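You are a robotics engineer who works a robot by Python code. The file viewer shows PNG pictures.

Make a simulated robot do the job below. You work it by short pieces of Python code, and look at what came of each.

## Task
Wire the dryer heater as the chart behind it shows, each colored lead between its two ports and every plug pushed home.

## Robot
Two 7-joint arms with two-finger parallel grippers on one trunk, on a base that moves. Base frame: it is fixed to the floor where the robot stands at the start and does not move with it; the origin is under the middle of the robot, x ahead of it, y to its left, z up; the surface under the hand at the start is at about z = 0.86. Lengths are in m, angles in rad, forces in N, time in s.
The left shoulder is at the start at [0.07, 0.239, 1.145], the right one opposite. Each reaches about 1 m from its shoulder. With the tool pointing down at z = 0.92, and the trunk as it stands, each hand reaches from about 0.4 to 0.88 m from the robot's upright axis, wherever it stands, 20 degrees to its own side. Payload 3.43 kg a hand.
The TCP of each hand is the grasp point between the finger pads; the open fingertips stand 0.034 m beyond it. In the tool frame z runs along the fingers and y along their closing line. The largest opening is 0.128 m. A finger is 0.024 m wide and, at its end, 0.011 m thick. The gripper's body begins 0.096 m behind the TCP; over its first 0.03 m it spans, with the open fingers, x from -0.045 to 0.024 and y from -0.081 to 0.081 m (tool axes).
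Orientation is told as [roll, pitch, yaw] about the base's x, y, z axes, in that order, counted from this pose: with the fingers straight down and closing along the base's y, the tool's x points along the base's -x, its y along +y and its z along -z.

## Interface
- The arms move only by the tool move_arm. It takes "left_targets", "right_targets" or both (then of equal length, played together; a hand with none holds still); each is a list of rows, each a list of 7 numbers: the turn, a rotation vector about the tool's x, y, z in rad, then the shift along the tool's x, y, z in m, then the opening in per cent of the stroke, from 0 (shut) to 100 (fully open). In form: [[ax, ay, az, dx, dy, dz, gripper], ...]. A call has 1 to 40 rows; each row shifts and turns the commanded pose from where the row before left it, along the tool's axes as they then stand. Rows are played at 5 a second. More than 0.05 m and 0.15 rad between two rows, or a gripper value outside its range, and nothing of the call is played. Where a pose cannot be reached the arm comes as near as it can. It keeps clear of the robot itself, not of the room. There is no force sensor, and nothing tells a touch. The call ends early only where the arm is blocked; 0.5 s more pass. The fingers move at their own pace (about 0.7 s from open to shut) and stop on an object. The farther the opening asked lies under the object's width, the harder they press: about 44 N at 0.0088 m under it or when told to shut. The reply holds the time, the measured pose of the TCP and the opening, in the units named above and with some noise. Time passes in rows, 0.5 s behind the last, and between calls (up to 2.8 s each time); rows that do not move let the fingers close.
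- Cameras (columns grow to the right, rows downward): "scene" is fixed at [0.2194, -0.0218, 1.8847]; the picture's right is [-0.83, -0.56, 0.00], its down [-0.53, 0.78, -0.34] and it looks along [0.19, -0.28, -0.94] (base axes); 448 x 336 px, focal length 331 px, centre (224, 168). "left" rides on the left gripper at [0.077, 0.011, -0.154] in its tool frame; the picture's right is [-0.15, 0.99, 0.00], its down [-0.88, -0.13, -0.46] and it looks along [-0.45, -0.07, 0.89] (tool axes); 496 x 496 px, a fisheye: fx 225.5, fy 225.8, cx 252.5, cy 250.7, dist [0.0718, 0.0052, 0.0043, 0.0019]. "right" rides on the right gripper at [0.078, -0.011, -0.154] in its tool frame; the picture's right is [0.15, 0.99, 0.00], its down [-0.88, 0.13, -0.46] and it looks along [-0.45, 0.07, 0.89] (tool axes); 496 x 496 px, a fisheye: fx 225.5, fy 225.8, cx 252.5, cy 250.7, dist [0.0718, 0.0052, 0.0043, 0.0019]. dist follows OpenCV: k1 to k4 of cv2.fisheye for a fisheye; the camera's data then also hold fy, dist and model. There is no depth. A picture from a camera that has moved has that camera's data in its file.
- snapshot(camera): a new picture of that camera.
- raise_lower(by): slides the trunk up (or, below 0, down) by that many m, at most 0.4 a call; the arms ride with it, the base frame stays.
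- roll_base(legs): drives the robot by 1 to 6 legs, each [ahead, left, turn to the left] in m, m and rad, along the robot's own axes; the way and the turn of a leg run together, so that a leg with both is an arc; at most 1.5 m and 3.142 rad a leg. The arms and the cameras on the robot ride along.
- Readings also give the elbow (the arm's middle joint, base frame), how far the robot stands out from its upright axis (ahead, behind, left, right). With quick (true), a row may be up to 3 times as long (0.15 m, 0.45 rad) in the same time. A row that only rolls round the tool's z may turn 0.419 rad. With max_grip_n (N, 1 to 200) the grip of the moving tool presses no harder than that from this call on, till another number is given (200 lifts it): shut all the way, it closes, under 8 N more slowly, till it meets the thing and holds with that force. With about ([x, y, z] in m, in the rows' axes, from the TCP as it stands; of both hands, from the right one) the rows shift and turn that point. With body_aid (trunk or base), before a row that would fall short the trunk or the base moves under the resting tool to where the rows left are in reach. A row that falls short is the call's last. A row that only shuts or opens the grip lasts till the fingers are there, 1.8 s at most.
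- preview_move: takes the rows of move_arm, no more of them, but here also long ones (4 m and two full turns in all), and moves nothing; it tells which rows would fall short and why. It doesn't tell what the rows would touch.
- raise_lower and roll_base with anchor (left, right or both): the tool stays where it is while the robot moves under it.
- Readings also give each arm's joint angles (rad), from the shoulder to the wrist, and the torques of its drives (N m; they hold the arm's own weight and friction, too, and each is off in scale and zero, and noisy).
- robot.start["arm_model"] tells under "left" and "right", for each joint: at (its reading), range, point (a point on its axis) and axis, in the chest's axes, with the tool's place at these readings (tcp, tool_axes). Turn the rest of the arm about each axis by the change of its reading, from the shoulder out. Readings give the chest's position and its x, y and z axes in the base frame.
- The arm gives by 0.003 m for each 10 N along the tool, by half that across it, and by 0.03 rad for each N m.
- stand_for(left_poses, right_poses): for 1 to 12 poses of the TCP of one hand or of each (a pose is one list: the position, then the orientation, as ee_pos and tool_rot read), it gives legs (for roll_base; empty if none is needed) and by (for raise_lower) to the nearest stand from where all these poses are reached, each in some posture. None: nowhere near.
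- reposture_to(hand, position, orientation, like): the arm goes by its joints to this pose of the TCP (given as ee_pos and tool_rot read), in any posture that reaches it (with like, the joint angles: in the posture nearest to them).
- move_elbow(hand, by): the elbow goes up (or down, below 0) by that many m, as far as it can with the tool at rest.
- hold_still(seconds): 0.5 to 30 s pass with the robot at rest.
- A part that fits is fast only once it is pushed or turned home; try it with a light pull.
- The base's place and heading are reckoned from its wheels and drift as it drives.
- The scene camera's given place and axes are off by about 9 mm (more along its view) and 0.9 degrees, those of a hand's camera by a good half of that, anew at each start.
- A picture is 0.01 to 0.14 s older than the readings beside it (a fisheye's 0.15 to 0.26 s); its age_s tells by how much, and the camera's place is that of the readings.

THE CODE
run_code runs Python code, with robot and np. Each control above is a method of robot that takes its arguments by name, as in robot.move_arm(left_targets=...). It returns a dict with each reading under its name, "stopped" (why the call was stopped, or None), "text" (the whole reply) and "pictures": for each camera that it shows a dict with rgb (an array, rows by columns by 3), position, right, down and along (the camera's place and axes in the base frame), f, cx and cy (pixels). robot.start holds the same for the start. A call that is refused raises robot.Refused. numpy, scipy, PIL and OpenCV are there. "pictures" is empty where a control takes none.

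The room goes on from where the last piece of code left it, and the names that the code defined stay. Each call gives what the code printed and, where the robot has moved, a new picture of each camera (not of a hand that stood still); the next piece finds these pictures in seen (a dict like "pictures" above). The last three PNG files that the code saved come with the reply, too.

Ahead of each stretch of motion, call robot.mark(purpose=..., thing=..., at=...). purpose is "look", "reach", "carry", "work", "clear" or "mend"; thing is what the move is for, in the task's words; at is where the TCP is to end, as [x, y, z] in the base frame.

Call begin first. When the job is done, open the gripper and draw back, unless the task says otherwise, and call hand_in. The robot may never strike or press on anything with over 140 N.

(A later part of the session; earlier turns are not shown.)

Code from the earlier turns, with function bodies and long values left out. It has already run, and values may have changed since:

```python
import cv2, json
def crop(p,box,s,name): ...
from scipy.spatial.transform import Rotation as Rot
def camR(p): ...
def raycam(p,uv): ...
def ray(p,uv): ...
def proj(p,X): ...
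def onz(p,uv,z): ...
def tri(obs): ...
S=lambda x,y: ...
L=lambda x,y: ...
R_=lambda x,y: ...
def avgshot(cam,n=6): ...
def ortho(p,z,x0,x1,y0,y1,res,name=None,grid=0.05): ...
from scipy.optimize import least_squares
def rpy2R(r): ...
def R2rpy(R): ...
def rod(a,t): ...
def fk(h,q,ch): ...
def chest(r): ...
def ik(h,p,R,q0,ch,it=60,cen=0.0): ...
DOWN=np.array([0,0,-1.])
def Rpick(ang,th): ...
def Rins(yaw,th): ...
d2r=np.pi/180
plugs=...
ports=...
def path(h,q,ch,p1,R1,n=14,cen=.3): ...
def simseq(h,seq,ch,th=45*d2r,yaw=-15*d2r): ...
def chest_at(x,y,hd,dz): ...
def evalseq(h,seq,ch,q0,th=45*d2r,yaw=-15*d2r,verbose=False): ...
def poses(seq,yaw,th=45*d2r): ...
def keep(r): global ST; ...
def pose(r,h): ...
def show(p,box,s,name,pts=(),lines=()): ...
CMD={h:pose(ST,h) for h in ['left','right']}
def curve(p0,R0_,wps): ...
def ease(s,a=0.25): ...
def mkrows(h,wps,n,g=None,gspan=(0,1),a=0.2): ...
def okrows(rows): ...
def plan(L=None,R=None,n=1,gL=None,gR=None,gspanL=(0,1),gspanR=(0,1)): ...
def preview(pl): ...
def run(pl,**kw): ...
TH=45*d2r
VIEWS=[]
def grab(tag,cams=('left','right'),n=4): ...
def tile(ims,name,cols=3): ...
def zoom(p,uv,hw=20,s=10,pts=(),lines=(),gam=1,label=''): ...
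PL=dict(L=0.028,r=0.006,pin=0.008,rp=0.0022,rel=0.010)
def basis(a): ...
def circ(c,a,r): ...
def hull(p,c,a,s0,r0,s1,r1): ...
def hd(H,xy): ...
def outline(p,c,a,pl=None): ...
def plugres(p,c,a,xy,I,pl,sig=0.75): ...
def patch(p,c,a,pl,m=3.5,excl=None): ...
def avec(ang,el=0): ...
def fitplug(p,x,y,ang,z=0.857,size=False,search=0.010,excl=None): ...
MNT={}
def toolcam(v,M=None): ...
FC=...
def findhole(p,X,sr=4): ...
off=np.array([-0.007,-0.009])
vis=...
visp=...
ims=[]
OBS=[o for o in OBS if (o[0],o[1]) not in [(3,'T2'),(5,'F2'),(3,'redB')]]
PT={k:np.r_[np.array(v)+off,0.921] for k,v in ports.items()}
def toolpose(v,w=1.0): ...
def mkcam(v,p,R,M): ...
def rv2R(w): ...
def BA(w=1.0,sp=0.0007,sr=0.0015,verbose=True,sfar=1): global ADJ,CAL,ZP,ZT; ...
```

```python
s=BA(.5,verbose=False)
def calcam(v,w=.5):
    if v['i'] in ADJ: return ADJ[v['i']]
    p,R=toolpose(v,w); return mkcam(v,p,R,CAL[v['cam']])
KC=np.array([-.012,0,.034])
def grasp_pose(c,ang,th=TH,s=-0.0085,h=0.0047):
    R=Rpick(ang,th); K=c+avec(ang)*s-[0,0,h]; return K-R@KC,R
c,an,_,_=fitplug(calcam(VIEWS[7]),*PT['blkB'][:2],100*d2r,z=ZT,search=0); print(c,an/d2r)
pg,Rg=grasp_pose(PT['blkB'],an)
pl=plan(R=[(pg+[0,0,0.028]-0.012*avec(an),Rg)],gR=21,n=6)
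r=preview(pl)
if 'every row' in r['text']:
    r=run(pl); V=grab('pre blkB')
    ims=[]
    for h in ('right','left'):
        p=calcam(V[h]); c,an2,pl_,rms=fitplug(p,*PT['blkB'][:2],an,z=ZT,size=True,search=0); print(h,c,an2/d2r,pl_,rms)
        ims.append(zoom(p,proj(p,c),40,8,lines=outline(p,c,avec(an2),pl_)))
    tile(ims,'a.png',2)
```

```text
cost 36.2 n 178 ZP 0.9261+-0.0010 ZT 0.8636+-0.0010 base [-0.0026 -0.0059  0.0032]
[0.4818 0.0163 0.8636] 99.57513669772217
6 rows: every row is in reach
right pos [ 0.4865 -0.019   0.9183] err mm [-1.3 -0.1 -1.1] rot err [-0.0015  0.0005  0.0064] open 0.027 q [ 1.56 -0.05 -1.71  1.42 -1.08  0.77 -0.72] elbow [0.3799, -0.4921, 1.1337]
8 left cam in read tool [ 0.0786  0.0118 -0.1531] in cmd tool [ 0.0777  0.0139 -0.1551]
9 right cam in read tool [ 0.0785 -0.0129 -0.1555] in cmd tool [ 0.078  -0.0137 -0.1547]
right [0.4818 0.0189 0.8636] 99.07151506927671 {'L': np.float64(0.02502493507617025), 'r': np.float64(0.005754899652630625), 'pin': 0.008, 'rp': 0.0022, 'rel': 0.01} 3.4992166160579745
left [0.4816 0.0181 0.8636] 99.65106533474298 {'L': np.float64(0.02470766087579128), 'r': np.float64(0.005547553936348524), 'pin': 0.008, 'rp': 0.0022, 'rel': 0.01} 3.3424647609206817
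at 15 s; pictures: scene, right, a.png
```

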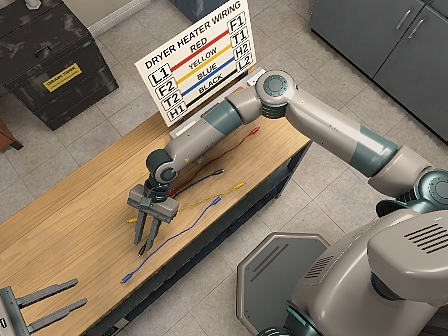

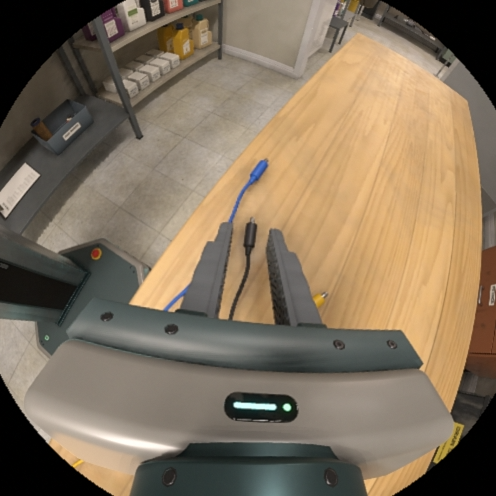

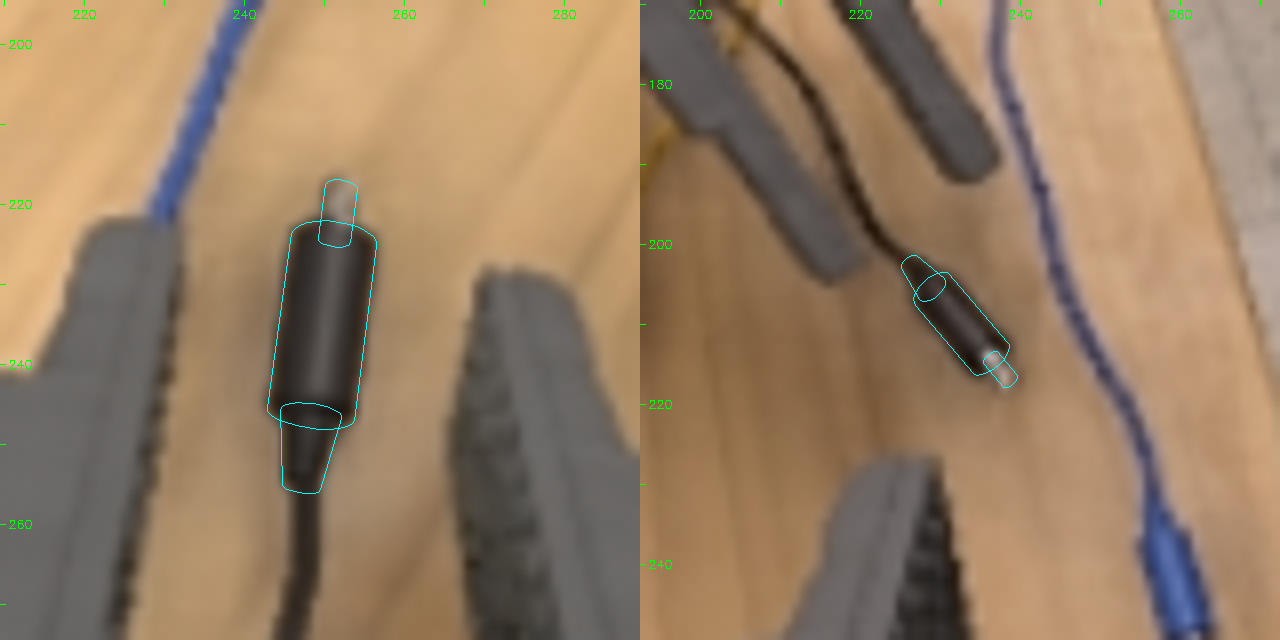

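```python
PL['L']=0.025; PL['r']=0.0058
def addplugs(v,ks,sig=.35,search=0,ang=None):
    p=calcam(v); out={}
    for k in ks:
        c,an,pl_,rms=fitplug(p,*PT[k][:2],ANG[k],z=ZT,search=search); OBS.append([v['i'],k,proj(p,c),sig]); out[k]=(c,an); print(v['i'],k,c,round(an/d2r,1),'d',((c-PT[k])*1000).round(1),'rms',round(rms,1))
    return out
ANG={k:v[2]*d2r for k,v in plugs.items()}; ANG['blkB']=99.3*d2r; ANG['yelB']=50*d2r
addplugs(V['right'],['blkB','bluB']); addplugs(V['left'],['blkB','bluB','yelB'])
s=BA(.5)
def fingerlines(p,tp,tR,o):
    return [proj(p,tp+np.array([[-.012,s*o/2,0],[-.012,s*o/2,.034],[.012,s*o/2,.034],[.012,s*o/2,0]])@tR.T) for s in (-1,1)]
pr,pL=calcam(V['right']),calcam(V['left'])
print(pr['tp']-CMD['right'][0],Rot.from_matrix(pr['tR']@CMD['right'][1].T).as_rotvec())
tile([zoom(pL,(222,195),25,14,lines=fingerlines(pL,pr['tp'],pr['tR'],.027)),zoom(pr,(250,238),25,14,lines=fingerlines(pr,pr['tp'],pr['tR'],.027))],'a.png',2)
```

```text
9 blkB [0.4818 0.0189 0.8636] 99.1 d [0.  2.2 0.1] rms 3.5
9 bluB [0.4681 0.1048 0.8636] 77.0 d [-0.2  2.5  0. ] rms 4.5
8 blkB [0.4816 0.0179 0.8636] 99.8 d [-0.1  1.2  0.1] rms 3.4
8 bluB [0.4685 0.1034 0.8636] 76.5 d [0.2 1.1 0. ] rms 4.9
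8 yelB [ 0.5615 -0.0364  0.8636] 51.6 d [-0.2  0.7 -0. ] rms 3.0
cost 38.4 n 188 ZP 0.9262+-0.0009 ZT 0.8638+-0.0009 base [-0.0026 -0.0054  0.0031]
mount L [ 0.0023 -0.0001  0.0001  0.0013 -0.0028 -0.0049] [0.0006 0.0004 0.0006 0.0017 0.0024 0.0019]
mount R [ 0.0014  0.0021  0.0005 -0.007   0.0064 -0.0053] [0.0006 0.0004 0.0006 0.0016 0.0024 0.0017]
0 left start [-0.1  0.4  0.7 -1.3  0.2 -0.3] rms 0.14
1 right start [ 0.1 -0.4  0.4  0.4 -0.3 -0.1] rms 0.12
2 left rolled [ 0.3  2.1 -0.3  1.5 -0.3  0.3] rms 0.10
3 right rolled [ 0.3  1.1  0.2 -0.4 -0.7  1.6] rms 0.18
5 right via0 [-0.7 -1.8 -0.4  0.9  1.  -0.5] rms 0.18
6 left via1 [ 0.1  0.2 -0.3  0.7  0.   0.2] rms 0.17
7 right via1 [-0.  -0.3  0.1  0.2  0.3 -0.4] rms 0.27
8 left pre blkB [ 0.  -0.2  0.1 -0.2 -0.   0.2] rms 0.07
9 right pre blkB [ 0.  -0.9 -0.5 -0.4 -0.  -0. ] rms 0.10
[-0.0011 -0.0015 -0.0011] [-0.0008  0.0002  0.0063]
at 15 s; pictures: a.png
```

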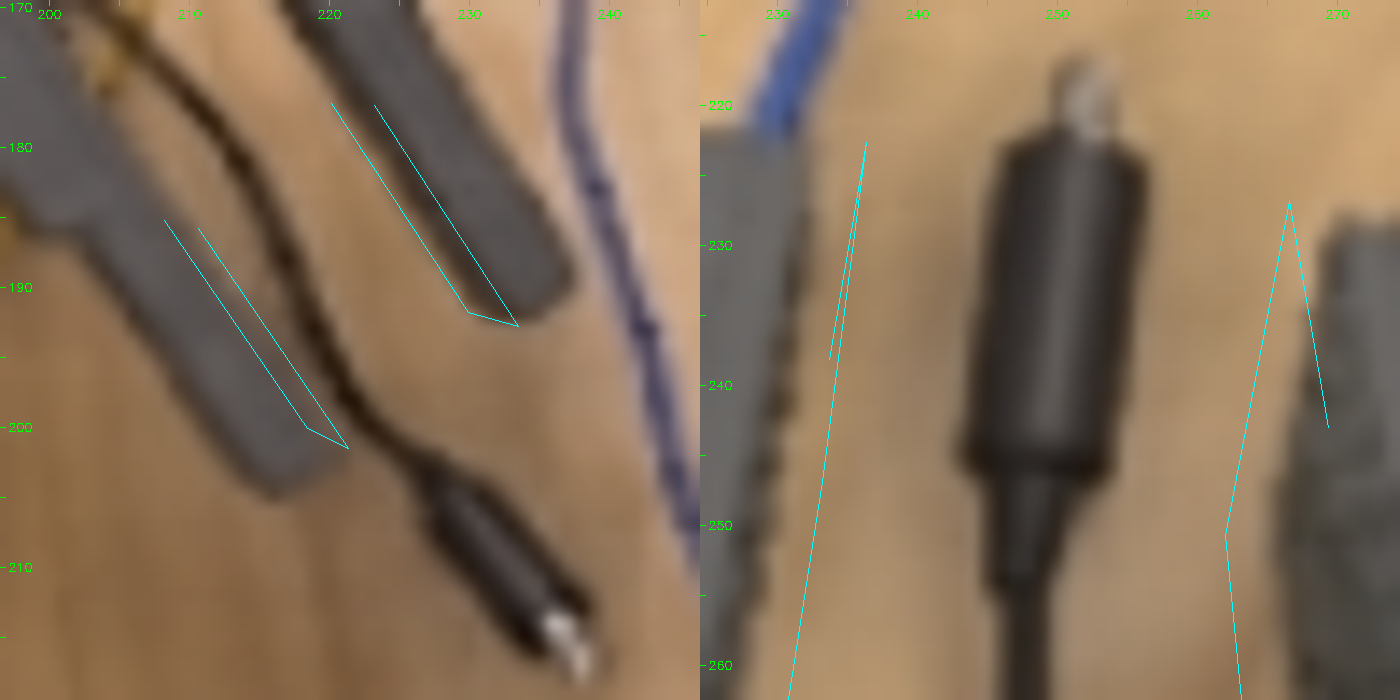

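```python
r1=robot.snapshot(camera='right'); p1=r1['pictures']['right']; print(r1['text'],p1['age_s'],p1['position'],V['right']['position'],V['right']['age_s'],ST['clock'])
tile([zoom(p1,(250,238),25,14),zoom(V['right'],(250,238),25,14)],'a.png',2)
print(np.array(pl['right'][0])[:,6])
```

```text
taken 0.234 [ 0.4833 -0.0746  1.0839] [ 0.4833 -0.0746  1.0839] 0.234 15.0
[28.5 27.  25.5 24.  22.5 21. ]
at 15 s; pictures: a.png
```

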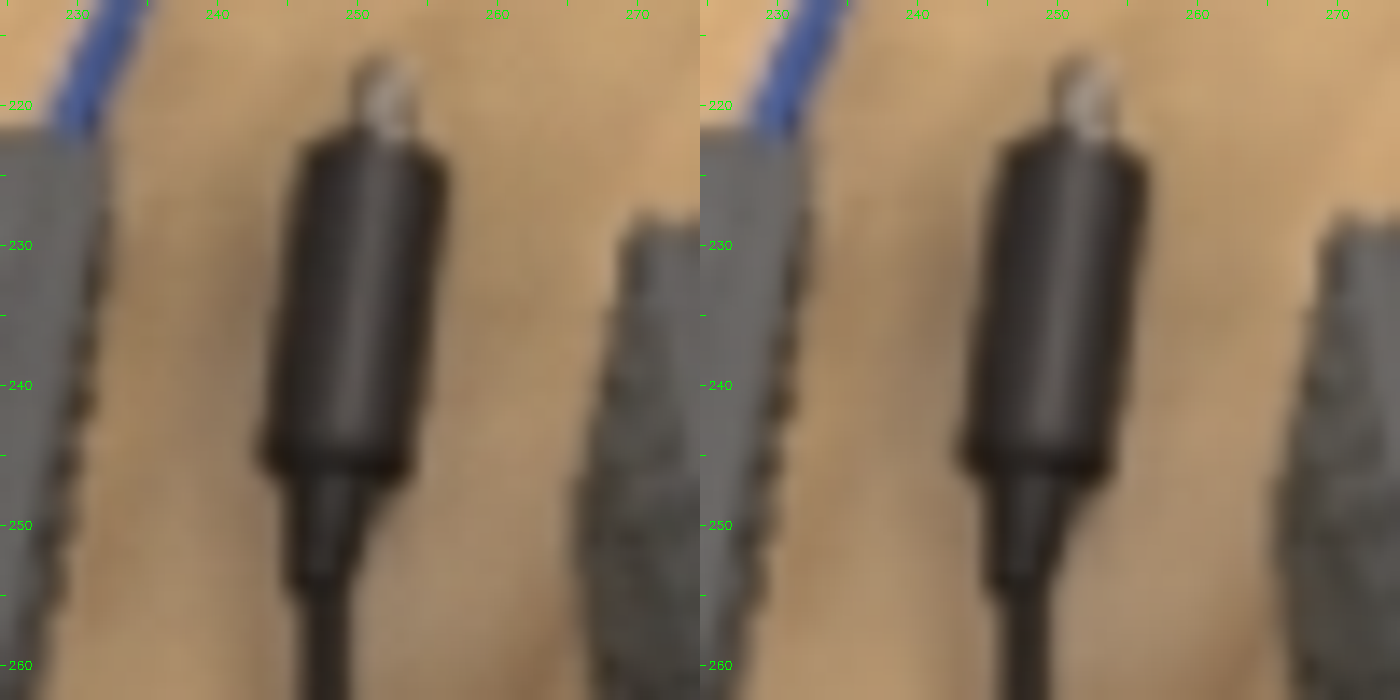

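```python
r=keep(robot.hold_still(seconds=0.5)); print(r['text'])
V=grab('pre blkB settled')
OBS=[o for o in OBS if o[0]!=9]
addplugs(V['right'],['blkB','bluB']); addplugs(V['left'],['blkB','bluB','yelB','redB'])
s=BA(.5)
pr,pL=calcam(V['right']),calcam(V['left'])
print(pr['tp']-CMD['right'][0],Rot.from_matrix(pr['tR']@CMD['right'][1].T).as_rotvec())
tile([zoom(pL,(222,195),25,14,lines=fingerlines(pL,pr['tp'],pr['tR'],.027)),zoom(pr,(250,238),25,14,lines=fingerlines(pr,pr['tp'],pr['tR'],.027))],'a.png',2)
```

```text
clock: 15.5
left_ee_pos: [0.4992, 0.1829, 1.0805]
left_tool_rot: [-0.002, 0.783, 1.186]
left_opening: 0.0381
left_joint angles: [1.78, 1.41, -1.524, 1.492, -0.752, 1.81, -1.454]
left_joint torques: [15.85, -3.3, 7.18, 1.91, 1.04, -0.02, -0.05]
left_elbow: [0.2366, 0.4002, 1.166]
right_ee_pos: [0.4864, -0.0202, 0.9195]
right_tool_rot: [0.0, 0.784, -1.398]
right_opening: 0.027
right_joint angles: [1.559, -0.052, -1.707, 1.424, -1.08, 0.768, -0.714]
right_joint torques: [27.72, -0.26, 10.64, 0.21, 0.55, -0.42, 0.05]
right_elbow: [0.3795, -0.4947, 1.1326]
trunk travel left (down, up): [-0.625, 0.315]
robot x, y, heading: [-0.0693, -0.2119, -0.209]
stands out: [0.624, 0.299, 0.743, 0.299]
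chest position: [-0.0624, -0.2079, 1.1444]
chest axes: [[0.9779, -0.2091, -0.0037], [0.2091, 0.9779, -0.0028], [0.0042, 0.0019, 1.0]]
10 left cam in read tool [ 0.0787  0.0118 -0.1532] in cmd tool [ 0.0777  0.0139 -0.1551]
11 right cam in read tool [ 0.0783 -0.0122 -0.1546] in cmd tool [ 0.0778 -0.0135 -0.1554]
11 blkB [0.4817 0.018  0.8638] 98.7 d [-0.   0.4  0.1] rms 3.4
11 bluB [0.4683 0.104  0.8638] 76.8 d [0.1 0.8 0. ] rms 4.4
10 blkB [0.4815 0.018  0.8638] 99.7 d [-0.2  0.4  0.1] rms 3.5
10 bluB [0.4683 0.1031 0.8638] 76.4 d [ 0.1 -0.1  0. ] rms 4.8
10 yelB [ 0.5615 -0.0371  0.8638] 50.2 d [-0.2 -0.7 -0. ] rms 3.1
10 redB [ 0.5175 -0.1418  0.8638] 97.9 d [-0.6 28.5 -0. ] rms 3.4
cost 94.5 n 196 ZP 0.9262+-0.0009 ZT 0.8639+-0.0009 base [-0.0022 -0.0052  0.0027]
mount L [ 0.0019  0.0002 -0.      0.0021 -0.0008 -0.0044] [0.0006 0.0004 0.0006 0.0016 0.0024 0.0019]
mount R [ 0.0013  0.0022  0.0005 -0.0068  0.007  -0.0049] [0.0006 0.0004 0.0006 0.0016 0.0023 0.0017]
0 left start [ 0.1  0.3  0.4 -1.1 -0.1 -0.1] rms 0.13
1 right start [-0.1 -0.3  0.4  0.4 -0.1  0. ] rms 0.13
2 left rolled [ 0.5  2.1 -0.3  1.6 -0.8  0.1] rms 0.11
3 right rolled [ 0.2  1.1  0.2 -0.2 -0.6  1.5] rms 0.18
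5 right via0 [-0.8 -1.7 -0.4  0.7  1.1 -0.6] rms 0.17
6 left via1 [ 0.   0.2 -0.4  1.   0.1 -0. ] rms 0.23
7 right via1 [-0.  -0.5 -0.   0.   0.3 -0.5] rms 0.31
8 left pre blkB [-0.  -0.2  0.1 -0.2  0.   0.1] rms 0.05
10 left pre blkB settled [ 0.1  0.1  0.5 -1.2 -0.1  0.5] rms 2.83
11 right pre blkB settled [-0.  -0.7 -0.4 -0.3 -0.   0.1] rms 0.08
[-0.001  -0.0023 -0.0003] [-0.0016 -0.0003  0.006 ]
at 16 s; pictures: scene, a.png
```

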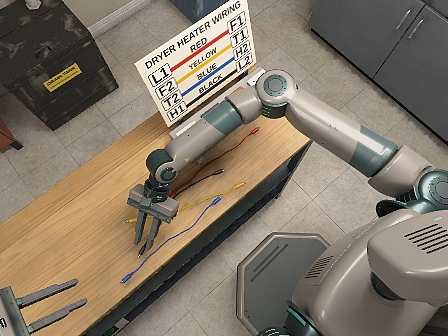

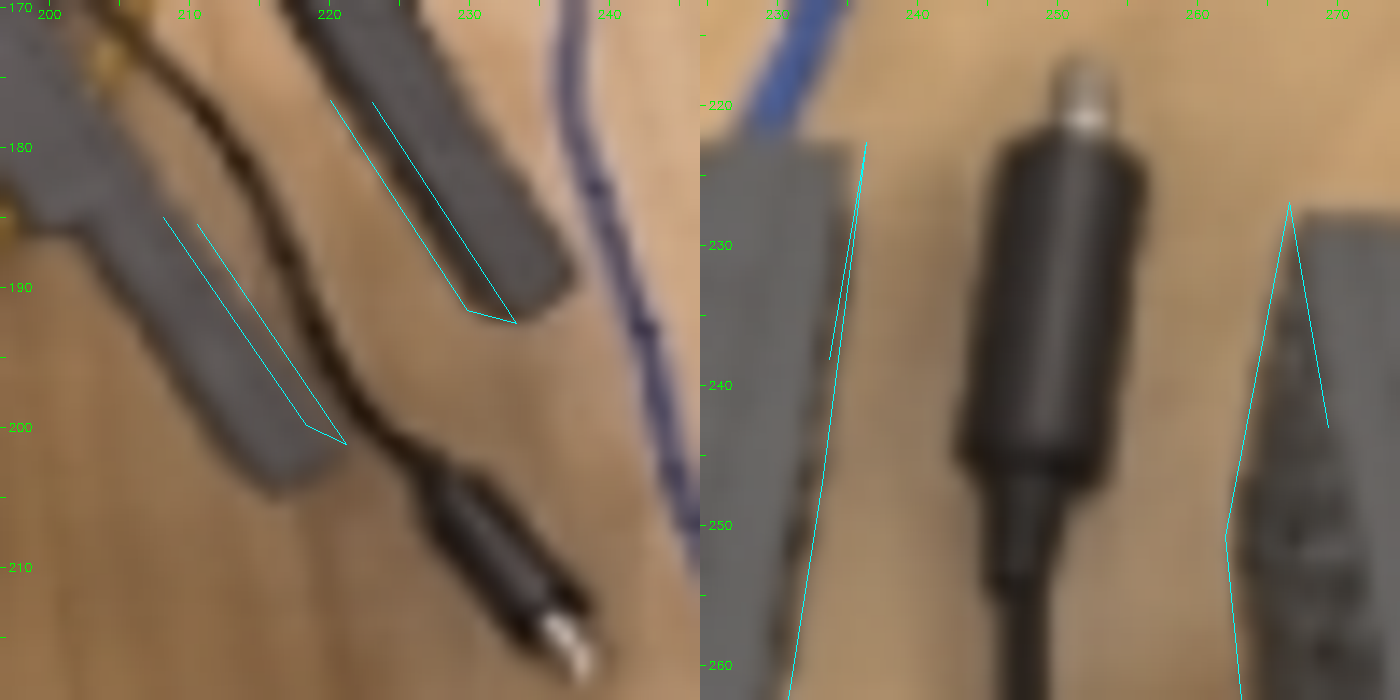

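```python
OBS=[o for o in OBS if (o[0],o[1])!=(10,'redB')]
s=BA(.5,verbose=False)
def rel(h,cur,p,R):
    # turn a wanted true pose into a commanded pose, given the true pose cur now
    dR=R@cur['tR'].T
    return CMD[h][0]+(p-cur['tp']), dR@CMD[h][1]
def addrows(pl,n=1,g=None):
    out={}
    for h,(rows,P,Rs) in pl.items():
        gg=rows[-1][6] if (g is None or h not in g) else g[h]
        out[h]=(rows+[[0,0,0,0,0,0,float(gg)] for _ in range(n)],P,Rs)
    return out
pr=calcam(V['right']); c,an,_,_=fitplug(pr,*PT['blkB'][:2],ANG['blkB'],z=ZT,search=0); print(c,an/d2r)
pg,Rg=grasp_pose(c,an)
pl=plan(R=[rel('right',pr,pg,Rg)],n=4)
pl=addrows(addrows(pl,1),1,{'right':0}); pl=addrows(pl,1)
r=run(pl); V=grab('grasp blkB')
pr,pL=calcam(V['right']),calcam(V['left'])
print(pr['tp']-pg, 'corner z',(pr['tp']+pr['tR']@KC)[2],'table',ZT-PL['r'])
tile([zoom(pL,(228,208),25,14,lines=fingerlines(pL,pr['tp'],pr['tR'],.0116)+outline(pL,c,avec(an))),zoom(pr,(250,238),25,14,gam=.7,lines=fingerlines(pr,pr['tp'],pr['tR'],.0116)+outline(pr,c,avec(an)))],'a.png',2)
print(r['right_joint torques'])
```

```text
cost 37.8 n 194 ZP 0.9261+-0.0009 ZT 0.8637+-0.0009 base [-0.0026 -0.0055  0.003 ]
[0.4817 0.0174 0.8637] 98.70847637277802
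right pos [ 0.4862 -0.005   0.892 ] err mm [-0.1 -0.7  0.2] rot err [-0.0023  0.0018  0.0029] open 0.0106 q [ 1.52 -0.09 -1.74  1.39 -1.11  0.72 -0.69] elbow [0.3812, -0.4784, 1.119]
12 left cam in read tool [ 0.0788  0.0118 -0.1531] in cmd tool [ 0.0779  0.0138 -0.1549]
13 right cam in read tool [ 0.0787 -0.0109 -0.1545] in cmd tool [ 0.0787 -0.0107 -0.1551]
[0.002  0.0012 0.0005] corner z 0.859505040513378 table 0.8579166582069612
[25.65, -1.81, 8.92, 0.74, 0.48, 0.02, 0.03]
at 18 s; pictures: scene, right, a.png
```

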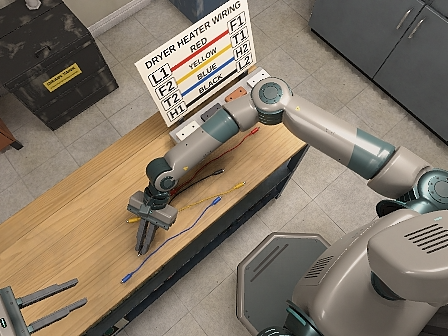

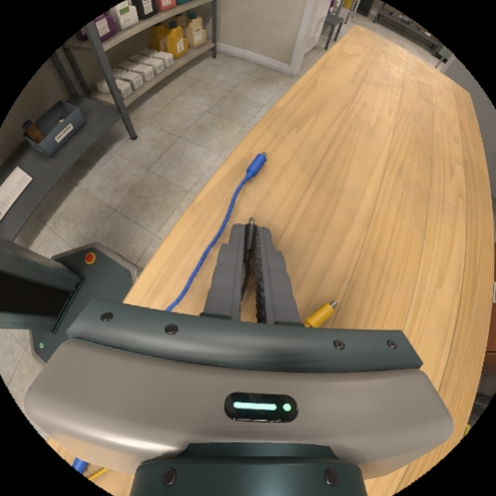

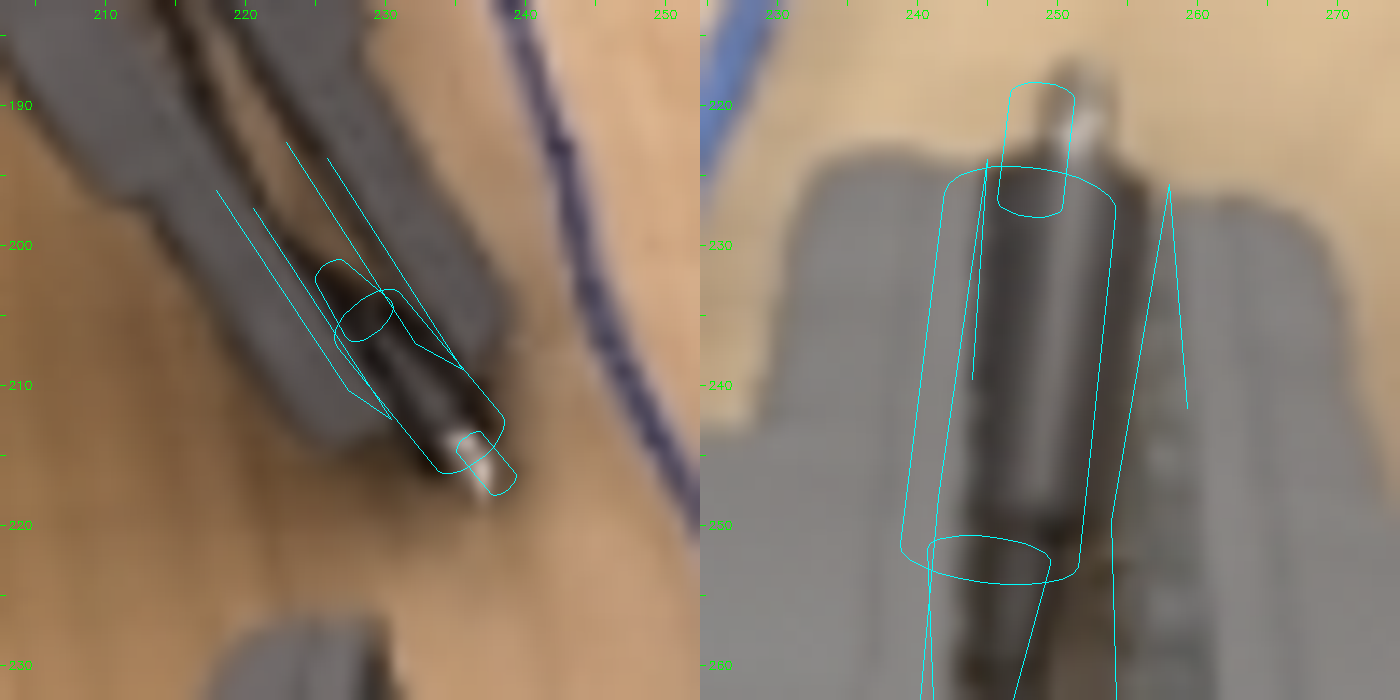

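```python
addplugs(V['right'],['bluB']); addplugs(V['left'],['bluB','yelB']); s=BA(.5,verbose=False)
pr,pL=calcam(V['right']),calcam(V['left'])
print('c in tool',pr['tR'].T@(c-pr['tp']),'a',pr['tR'].T@avec(an),'corner z',(pr['tp']+pr['tR']@KC)[2])
AT=np.array([1,0,1])/2**.5; NT=np.array([1,0,-1])/2**.5
def inhand(s_,h_,y=0): return KC+AT*s_+NT*h_+[0,y,0]
ct=pr['tR'].T@(c-pr['tp']); print('s',(ct-KC)@AT,'h',(ct-KC)@NT)
tc=toolcam(V['right'],CAL)
ims=[zoom(tc,(250,235),22,15,gam=.7,lines=outline(tc,inhand(s_,.0043),AT),label=str(s_)) for s_ in (.0085,.0095)]
tile(ims,'a.png',2)
```

```text
13 bluB [0.469  0.1045 0.8637] 76.5 d [0.7 1.4 0. ] rms 4.4
12 bluB [0.4683 0.103  0.8637] 76.4 d [-0.  -0.1  0. ] rms 5.1
12 yelB [ 0.5614 -0.0369  0.8637] 51.0 d [-0.2 -0.2 -0.1] rms 3.2
cost 38.8 n 200 ZP 0.9263+-0.0008 ZT 0.8640+-0.0008 base [-0.0025 -0.0053  0.003 ]
c in tool [-0.0031 -0.0017  0.0364] a [ 0.7078 -0.0029  0.7064] corner z 0.8591495032231382
s 0.008000524766301318 h 0.004572530149028143
at 18 s; pictures: a.png
```

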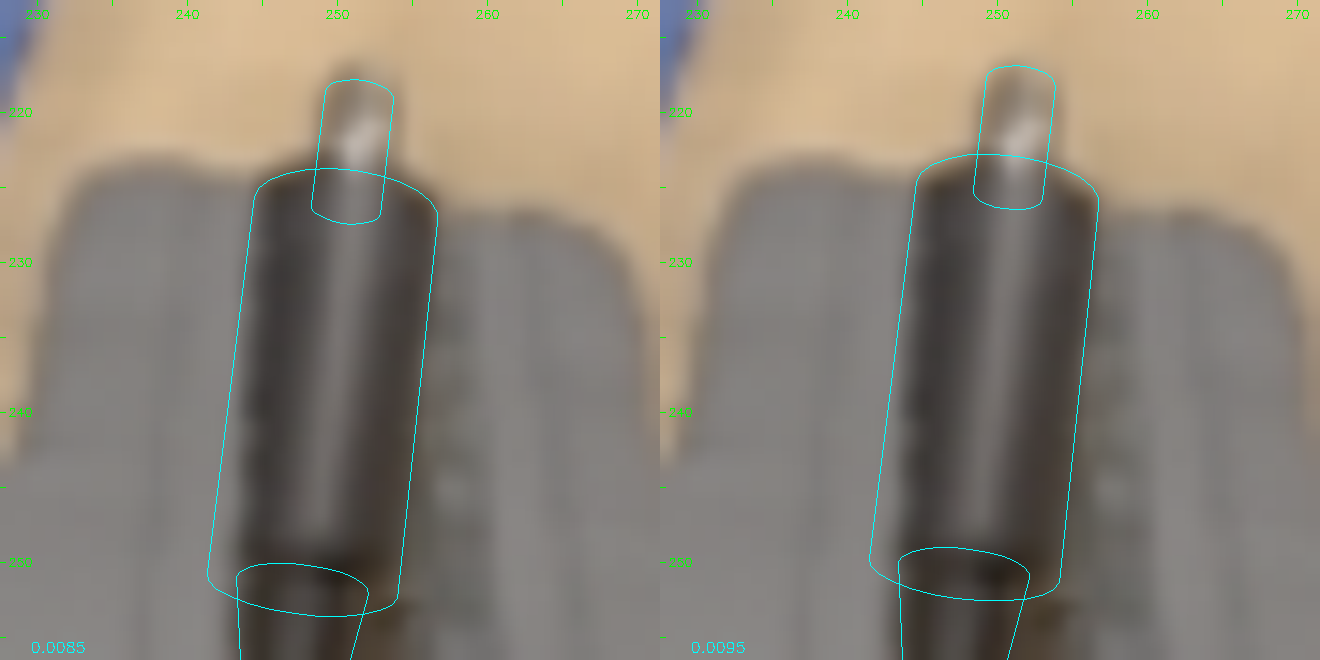

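```python
HAND={'right':dict(s=.0094,h=.0045,y=0,a=AT.copy())}
def tip_tool(h): d=HAND[h]; return inhand(d['s'],d['h'],d['y'])+d['a']*(PL['L']/2+PL['pin'])
ROW=np.arctan2(*(PT['H1']-PT['F2'])[[1,0]])-np.pi/2; print('row yaw',ROW/d2r)
def slerp(Ra,Rb,f): return Rot.from_rotvec(Rot.from_matrix(Rb@Ra.T).as_rotvec()*f).as_matrix()@Ra
Ri=Rins(-8*d2r,TH); ph=PT['H1']+[0,0,.016]-Ri@tip_tool('right')
p0,Ra=CMD['right']
wR=[(p0+[0.002,-0.02,0.045],slerp(Ra,Ri,.06)),(np.array([0.52,-0.17,1.02]),slerp(Ra,Ri,.55)),(ph+[-.003,0.02,.035],slerp(Ra,Ri,.95)),(ph,Ri)]
wL=[(np.array([0.54,0.08,1.06]),Rpick(-110*d2r,TH)),(np.array([0.60,-0.11,0.98]),Rpick(-104*d2r,TH))]
pl=addrows(plan(L=wL,R=wR,n=20),1)
r=preview(pl)
for k in range(0,len(pl['left'][1]),3): print(pl['right'][1][k],pl['left'][1][k])
```

```text
row yaw -14.499973323826275
21 rows: every row is in reach
[ 0.4863 -0.0043  0.8918] [0.5  0.18 1.08]
[ 0.4882 -0.0232  0.9355] [0.5089 0.159  1.077 ]
[ 0.4973 -0.0754  0.9839] [0.5304 0.1058 1.0664]
[ 0.511  -0.1333  1.0137] [0.5502 0.051  1.0517]
[ 0.5268 -0.1956  1.0209] [ 0.5686 -0.0033  1.0323]
[ 0.547  -0.2643  1.0224] [ 0.5853 -0.057   1.0083]
[ 0.5592 -0.3193  1.0108] [ 0.5977 -0.1012  0.985 ]
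at 18 s; pictures: scene
```

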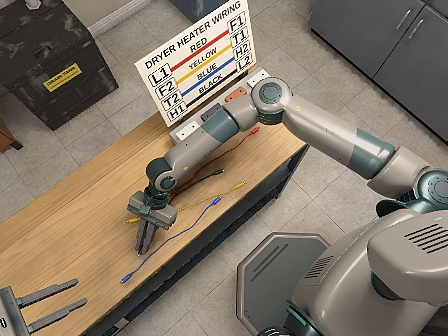

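```python
robot.mark(purpose='carry',thing='black lead, plug to port H1',at=[float(v) for v in ph-[0,0,.024]])
r=run(pl); V=grab('hover H1')
pr,pL=calcam(V['right']),calcam(V['left'])
def plugw(h,cam):
    d=HAND[h]; return cam['tp']+cam['tR']@inhand(d['s'],d['h'],d['y']),cam['tR']@d['a']
cw,aw=plugw('right',pr)
tile([zoom(q,proj(q,PT['H1']+[0,0,.018]),hw,s_,gam=.8,lines=outline(q,cw,aw),pts=[proj(q,PT[k]) for k in ('H1','H2')]) for q,hw,s_ in ((pL,25,14),(pr,35,10))],'a.png',2)
```

```text
left pos [ 0.5985 -0.1089  0.9815] err mm [-1.5  1.1  1.5] rot err [-0.0001  0.0022 -0.0026] open 0.0381 q [ 1.64  0.97 -1.66  1.59 -0.83  1.14 -1.16] elbow [0.3838, 0.2767, 1.1639]
right pos [ 0.5608 -0.3288  0.9881] err mm [0.2 0.7 0.3] rot err [0.003  0.001  0.0015] open 0.0106 q [ 2.1   0.16 -2.15  2.03 -2.14  1.12 -1.11] elbow [0.3114, -0.5775, 1.3438]
14 left cam in read tool [ 0.0773  0.0133 -0.1534] in cmd tool [ 0.0778  0.0145 -0.155 ]
15 right cam in read tool [ 0.0783 -0.0138 -0.1535] in cmd tool [ 0.0778 -0.0136 -0.1538]
at 22 s; pictures: scene, right, left, a.png
```

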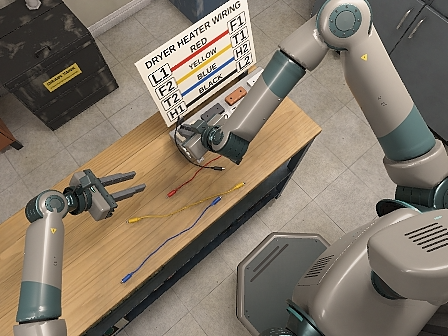

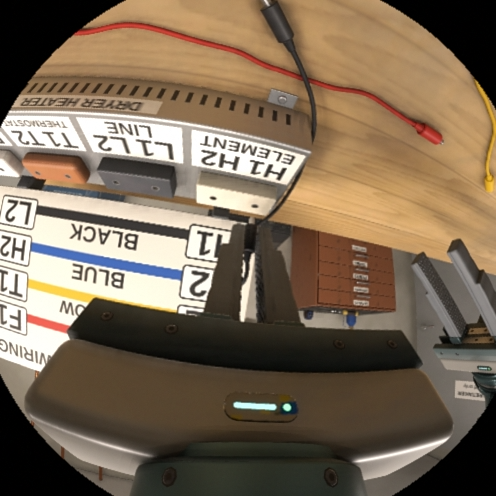

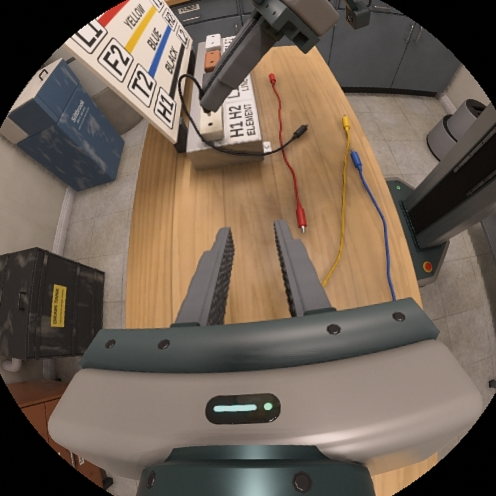

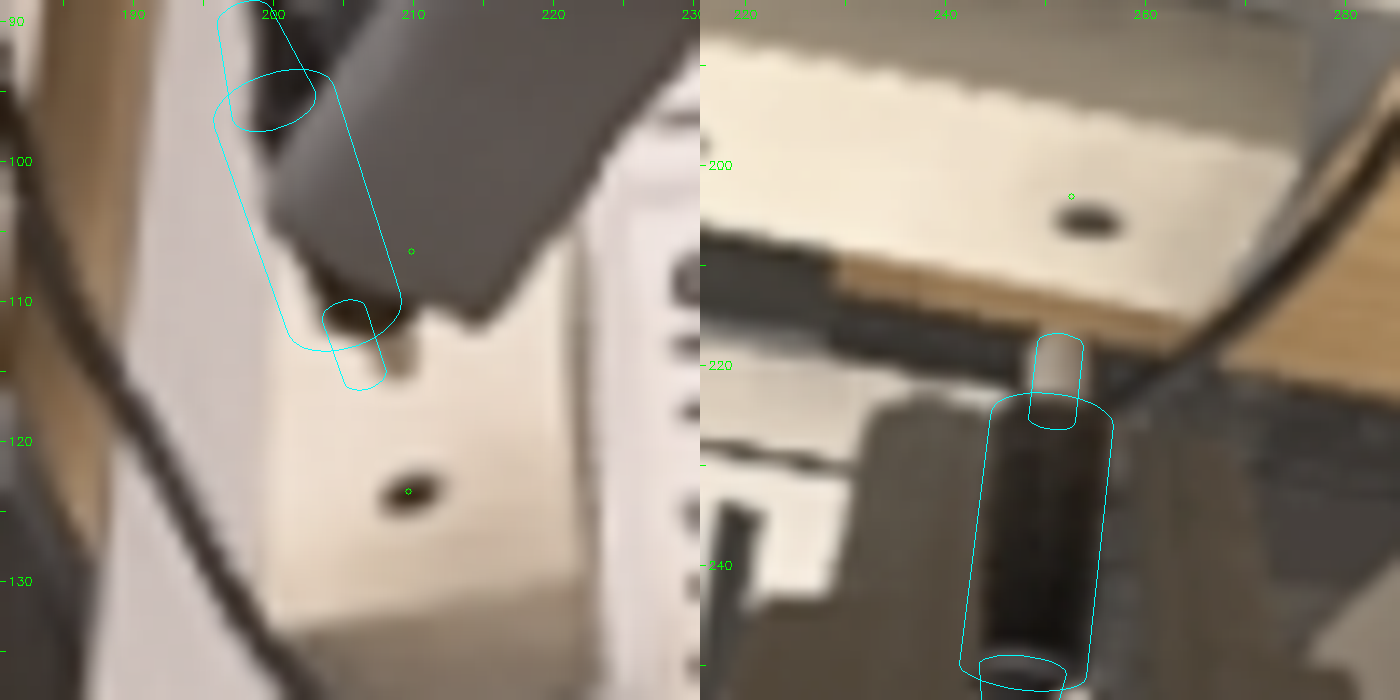

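```python
PL['rp']=0.0024
def addholes(v,ks,sr=4,sig=.2):
    p=calcam(v); ims=[]
    for k in ks:
        uv,c_,e=findhole(p,PT[k],sr); OBS.append([v['i'],k,uv,sig]); ims.append(zoom(p,uv,10,8,pts=[uv],label=f'{v["i"]}{k} {c_:.2f}'))
    return ims
ims=addholes(V['right'],['H1','H2','L1','L2','T1','T2'])+addholes(V['left'],['H1'])
tile(ims,'a.png',8)
addplugs(V['right'],['redB'],search=.004); addplugs(V['left'],['redB','yelA','bluA','redA'])
s=BA(.5)
pr,pL=calcam(V['right']),calcam(V['left'])
X,e=tri([(pL,(208.9,114.8)),(pr,(251.3,217.8))]); print('tip',X,e,'tip-H1',(X-PT['H1'])*1000)
tt=pr['tR'].T@(X-pr['tp']); print('tool',tt,'s',(tt-KC)@AT,'h',(tt-KC)@NT)
cw,aw=plugw('right',pr)
tile([zoom(q,proj(q,PT['H1']+[0,0,.018]),hw,s_,gam=.8,lines=outline(q,cw,aw)+fingerlines(q,pr['tp'],pr['tR'],.011),pts=[proj(q,PT[k]) for k in ('H1','H2')]) for q,hw,s_ in ((pL,25,14),(pr,35,10))],'b.png',2)
```

```text
15 redB [ 0.5221 -0.1665  0.864 ] 75.0 d [ 3.9  3.9 -0. ] rms 4.9
14 redB [ 0.5169 -0.1698  0.864 ] 74.9 d [-1.3  0.5 -0. ] rms 4.5
14 yelA [ 0.3568 -0.3142  0.864 ] -113.5 d [-1.3 -1.1 -0. ] rms 4.6
14 bluA [ 0.3881 -0.2327  0.864 ] -104.0 d [-1. -1. -0.] rms 4.9
14 redA [ 0.4235 -0.4999  0.864 ] -107.4 d [ 0.4  0.8 -0. ] rms 4.6
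cost 50.9 n 224 ZP 0.9267+-0.0006 ZT 0.8648+-0.0006 base [-0.0021 -0.0052  0.0041]
mount L [ 0.0022 -0.0001 -0.0002  0.0015 -0.0021 -0.005 ] [0.0005 0.0004 0.0005 0.0014 0.002  0.0016]
mount R [ 0.0019  0.0021 -0.0002 -0.0065  0.0059 -0.0056] [0.0005 0.0004 0.0006 0.0013 0.0021 0.0014]
0 left start [-0.1  0.3  0.7 -1.6  0.5 -0.1] rms 0.15
1 right start [ 0.1 -0.3  0.3  0.5 -0.3 -0.2] rms 0.15
2 left rolled [ 0.8  2.7 -0.1  1.5 -1.1  1.1] rms 0.12
3 right rolled [ 0.5  1.3  0.4 -0.1 -1.3  1.4] rms 0.20
5 right via0 [-0.4 -1.4 -0.3  1.3  0.7 -0.6] rms 0.17
6 left via1 [ 0.   0.1 -0.2  0.6  0.1  0.1] rms 0.17
7 right via1 [ 0.  -0.   0.2  0.5  0.2 -0.5] rms 0.27
8 left pre blkB [-0.  -0.3  0.2 -0.4  0.   0.1] rms 0.06
10 left pre blkB settled [ 0.  -0.1  0.  -0.   0.1  0.2] rms 0.12
11 right pre blkB settled [ 0.  -0.  -0.1 -0.1 -0.  -0. ] rms 0.05
12 left grasp blkB [ 0.   0.   0.  -0.  -0.   0.1] rms 0.04
13 right grasp blkB [-0.5 -0.3 -0.2 -0.1  0.   0.2] rms 0.11
14 left hover H1 [ 0.6  0.2  0.1 -0.4 -0.7 -0.7] rms 0.16
15 right hover H1 [-1.8 -1.  -0.9 -0.8  0.3 -0.8] rms 0.08
tip [ 0.5861 -0.334   0.9416] [0.0001 0.0001] tip-H1 [-2.6538 -1.5254 14.8648]
tool [ 0.0129 -0.0003  0.0514] s 0.02992317682267006 h 0.005358005837959806
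at 22 s; pictures: a.png, b.png
```

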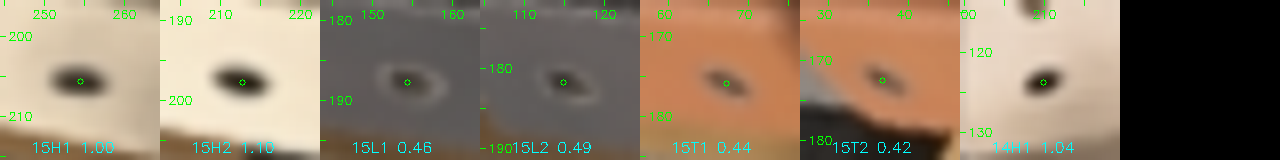

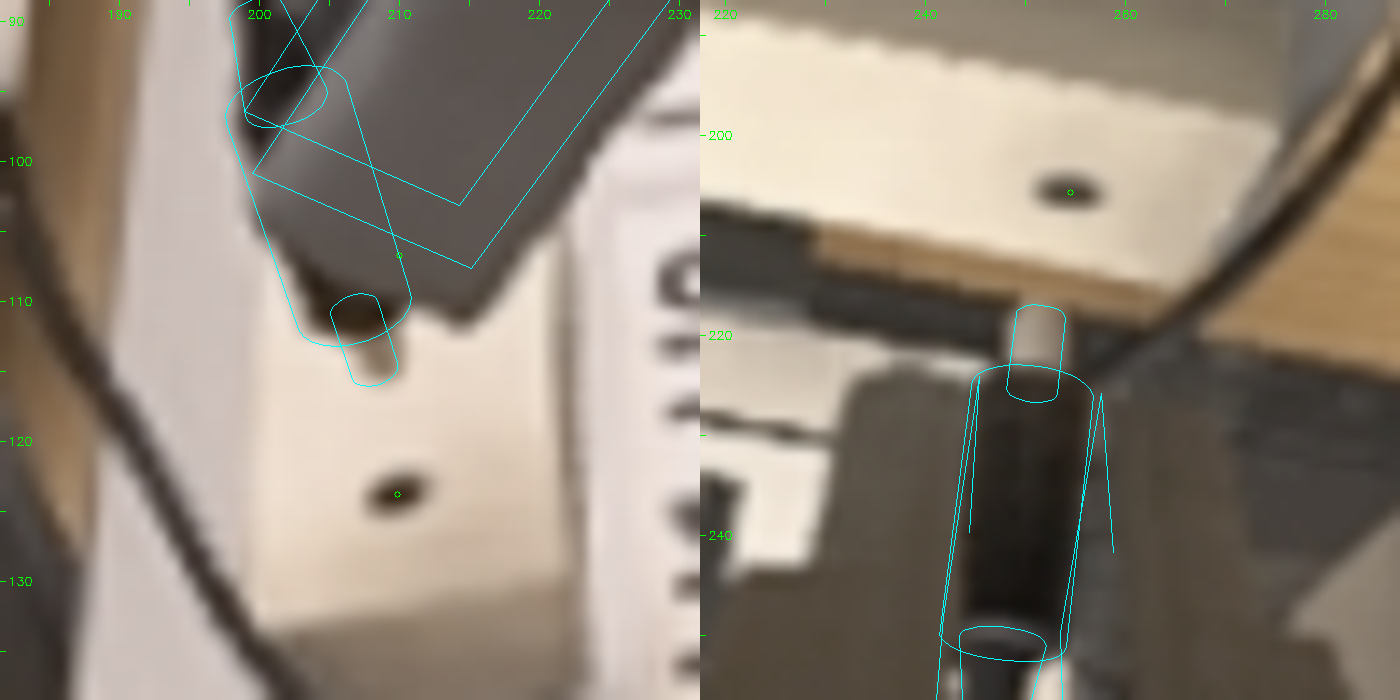

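```python
HAND['right'].update(s=.0299-.0205,h=.0054,y=-.0003)
def shift(h,d,n=2,rest=1,g=None,**kw):
    pl=plan(**{'L' if h=='left' else 'R':[(CMD[h][0]+np.array(d),CMD[h][1])]},n=n)
    if rest: pl=addrows(pl,rest,None if g is None else {h:g})
    return run(pl,**kw)
d=PT['H1']+[0,0,.003]-X; print(d)
r=shift('right',d,n=3); V=grab('near H1')
def look(h,port,refs,name='a.png',hwL=20,hwR=25,fit=True):
    o='left' if h=='right' else 'right'
    ims=addholes(V[h],refs,sr=3)
    global pr,pL
    a,b=calcam(V[h]),calcam(V[o])
    return ims
ims=addholes(V['right'],['H2','L1','L2','T1'],sr=3)
addplugs(V['right'],['redB']); addplugs(V['left'],['redB','yelA','bluA','redA'])
s=BA(.5,verbose=False)
pr,pL=calcam(V['right']),calcam(V['left'])
cw,aw=plugw('right',pr); print('tip-H1',(cw+aw*.0205-PT['H1'])*1000)
def holeline(q,k,r=.003): uv=proj(q,circ(PT[k],DOWN,r)); return [np.r_[uv,uv[:1]]]
tile([zoom(q,proj(q,PT['H1']+[0,0,.005]),hw,s_,lines=(outline(q,cw,aw)+holeline(q,'H1')) if ov else []) for ov in (0,1) for q,hw,s_ in ((pL,12,20),(pr,15,16))],'b.png',2)
```

```text
[ 0.0027  0.0015 -0.0119]
right pos [ 0.5642 -0.3285  0.9761] err mm [ 0.9 -0.6  0.2] rot err [0.0044 0.0008 0.0009] open 0.0106 q [ 2.08  0.15 -2.16  2.02 -2.16  1.12 -1.1 ] elbow [0.3179, -0.5727, 1.3366]
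16 left cam in read tool [ 0.0773  0.0134 -0.1534] in cmd tool [ 0.0777  0.0147 -0.1551]
17 right cam in read tool [ 0.0758 -0.0122 -0.1566] in cmd tool [ 0.0748 -0.013  -0.1561]
17 redB [ 0.5211 -0.1679  0.8648] 75.0 d [ 3.   1.5 -0.1] rms 5.2
16 redB [ 0.5168 -0.1696  0.8648] 75.0 d [-1.3 -0.2 -0.1] rms 4.1
16 yelA [ 0.3572 -0.3136  0.8648] -113.2 d [-1.2 -0.8 -0.1] rms 4.5
16 bluA [ 0.3883 -0.2323  0.8648] -103.7 d [-1.  -0.7 -0. ] rms 4.7
16 redA [ 0.4235 -0.4995  0.8648] -107.3 d [-0.2  0.6  0. ] rms 4.5
cost 57.8 n 242 ZP 0.9272+-0.0005 ZT 0.8654+-0.0006 base [-0.0018 -0.005   0.0044]
tip-H1 [ 0.589  -0.2643  5.1385]
at 23 s; pictures: scene, right, b.png
```

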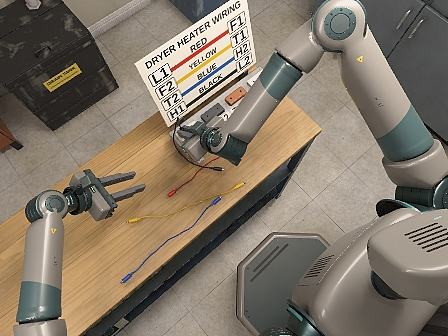

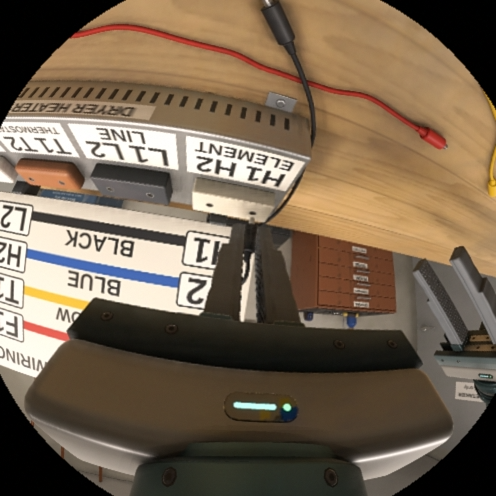

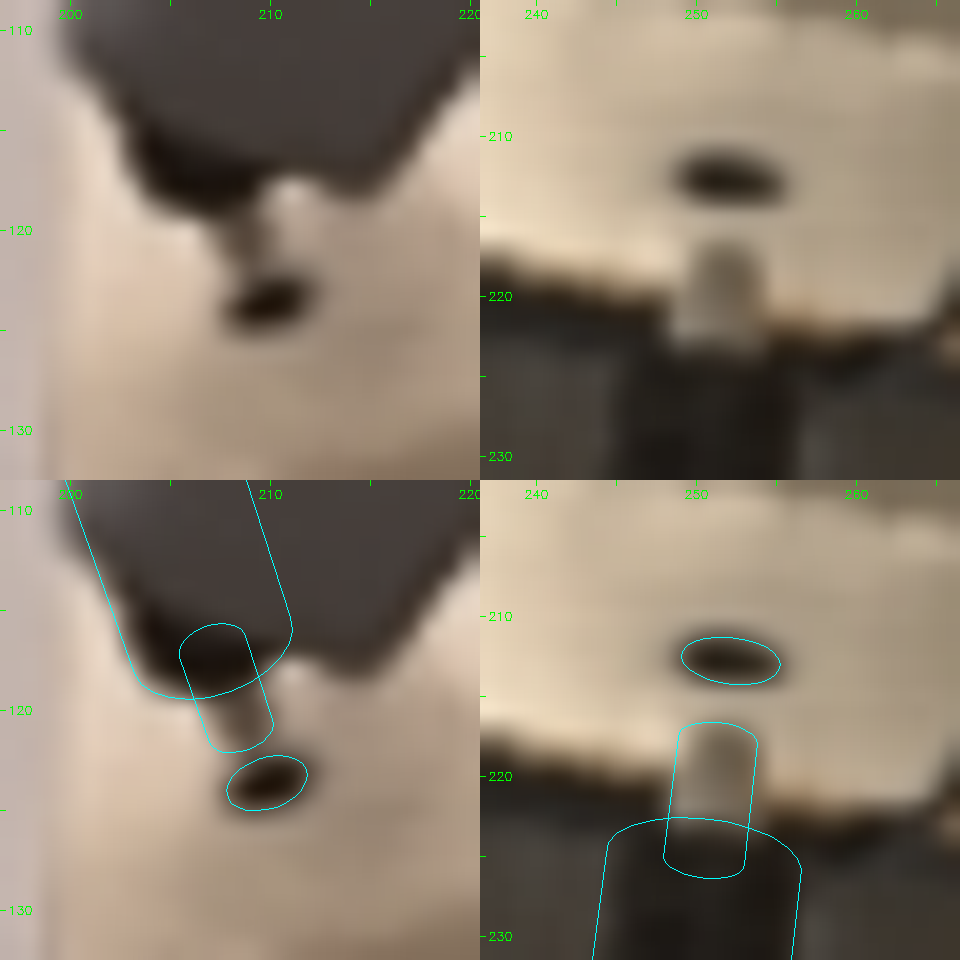

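```python
HAND['right']['y']=0.0
robot.mark(purpose='work',thing='black lead, push plug into H1',at=[float(v) for v in CMD['right'][0]-[0,0,.014]])
t0=np.array(ST['right_joint torques'])
r=shift('right',[-.0005,0,-.010],n=4); V=grab('in H1')
def force(h,t0,st=None):
    st=st or ST; x,R,P,A=fk(h,st[h+'_joint angles'],chest(st)); x=x+R@tip_tool(h)
    J=np.cross(A,x-P); dt=np.array(st[h+'_joint torques'])-t0; w=1/np.array([1,1,.6,.6,.15,.15,.1])
    return np.linalg.lstsq(J*w[:,None],dt*w,rcond=None)[0],dt
print('force',force('right',t0))
ims=addholes(V['right'],['H2','L1','L2','T1'],sr=3)
addplugs(V['right'],['redB']); addplugs(V['left'],['redB','yelA','bluA','redA'])
s=BA(.5,verbose=False)
pr,pL=calcam(V['right']),calcam(V['left'])
cw,aw=plugw('right',pr); print('tip-H1',(cw+aw*.0205-PT['H1'])*1000)
tile([zoom(q,proj(q,PT['H1']+[0,0,.005]),hw,s_,lines=(outline(q,cw,aw)+holeline(q,'H1')) if ov else []) for ov in (0,1) for q,hw,s_ in ((pL,12,20),(pr,15,16))],'b.png',2)
```

```text
right pos [ 0.5645 -0.3287  0.9692] err mm [ 1.7 -0.8  3.3] rot err [-0.002  -0.0044 -0.0008] open 0.0106 q [ 2.06  0.14 -2.17  2.02 -2.19  1.13 -1.08] elbow [0.3204, -0.5712, 1.3292]
18 left cam in read tool [ 0.0768  0.0127 -0.1536] in cmd tool [ 0.0774  0.0139 -0.1553]
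19 right cam in read tool [ 0.0786 -0.0115 -0.1564] in cmd tool [ 0.0757 -0.0118 -0.1572]
force (array([ 0.364 ,  2.5425, -7.3349]), array([-4.01, -2.35, -1.13,  1.58,  0.86, -1.35, -0.07]))
19 redB [ 0.519  -0.1693  0.8654] 75.2 d [ 0.9  0.  -0.1] rms 5.7
18 redB [ 0.5174 -0.1691  0.8654] 74.6 d [-0.6  0.2 -0.1] rms 4.0
18 yelA [ 0.3575 -0.313   0.8654] -113.4 d [-1.1 -0.3 -0.1] rms 4.5
18 bluA [ 0.3891 -0.2313  0.8654] -104.0 d [-0.3  0.3 -0.1] rms 4.5
18 redA [ 0.4236 -0.4987  0.8654] -107.7 d [-0.4  1.2  0. ] rms 4.4
cost 1244.8 n 260 ZP 0.9275+-0.0005 ZT 0.8655+-0.0005 base [-0.0017 -0.0048  0.0044]
tip-H1 [ 1.2137  0.2654 -2.7325]
at 24 s; pictures: scene, right, b.png
```

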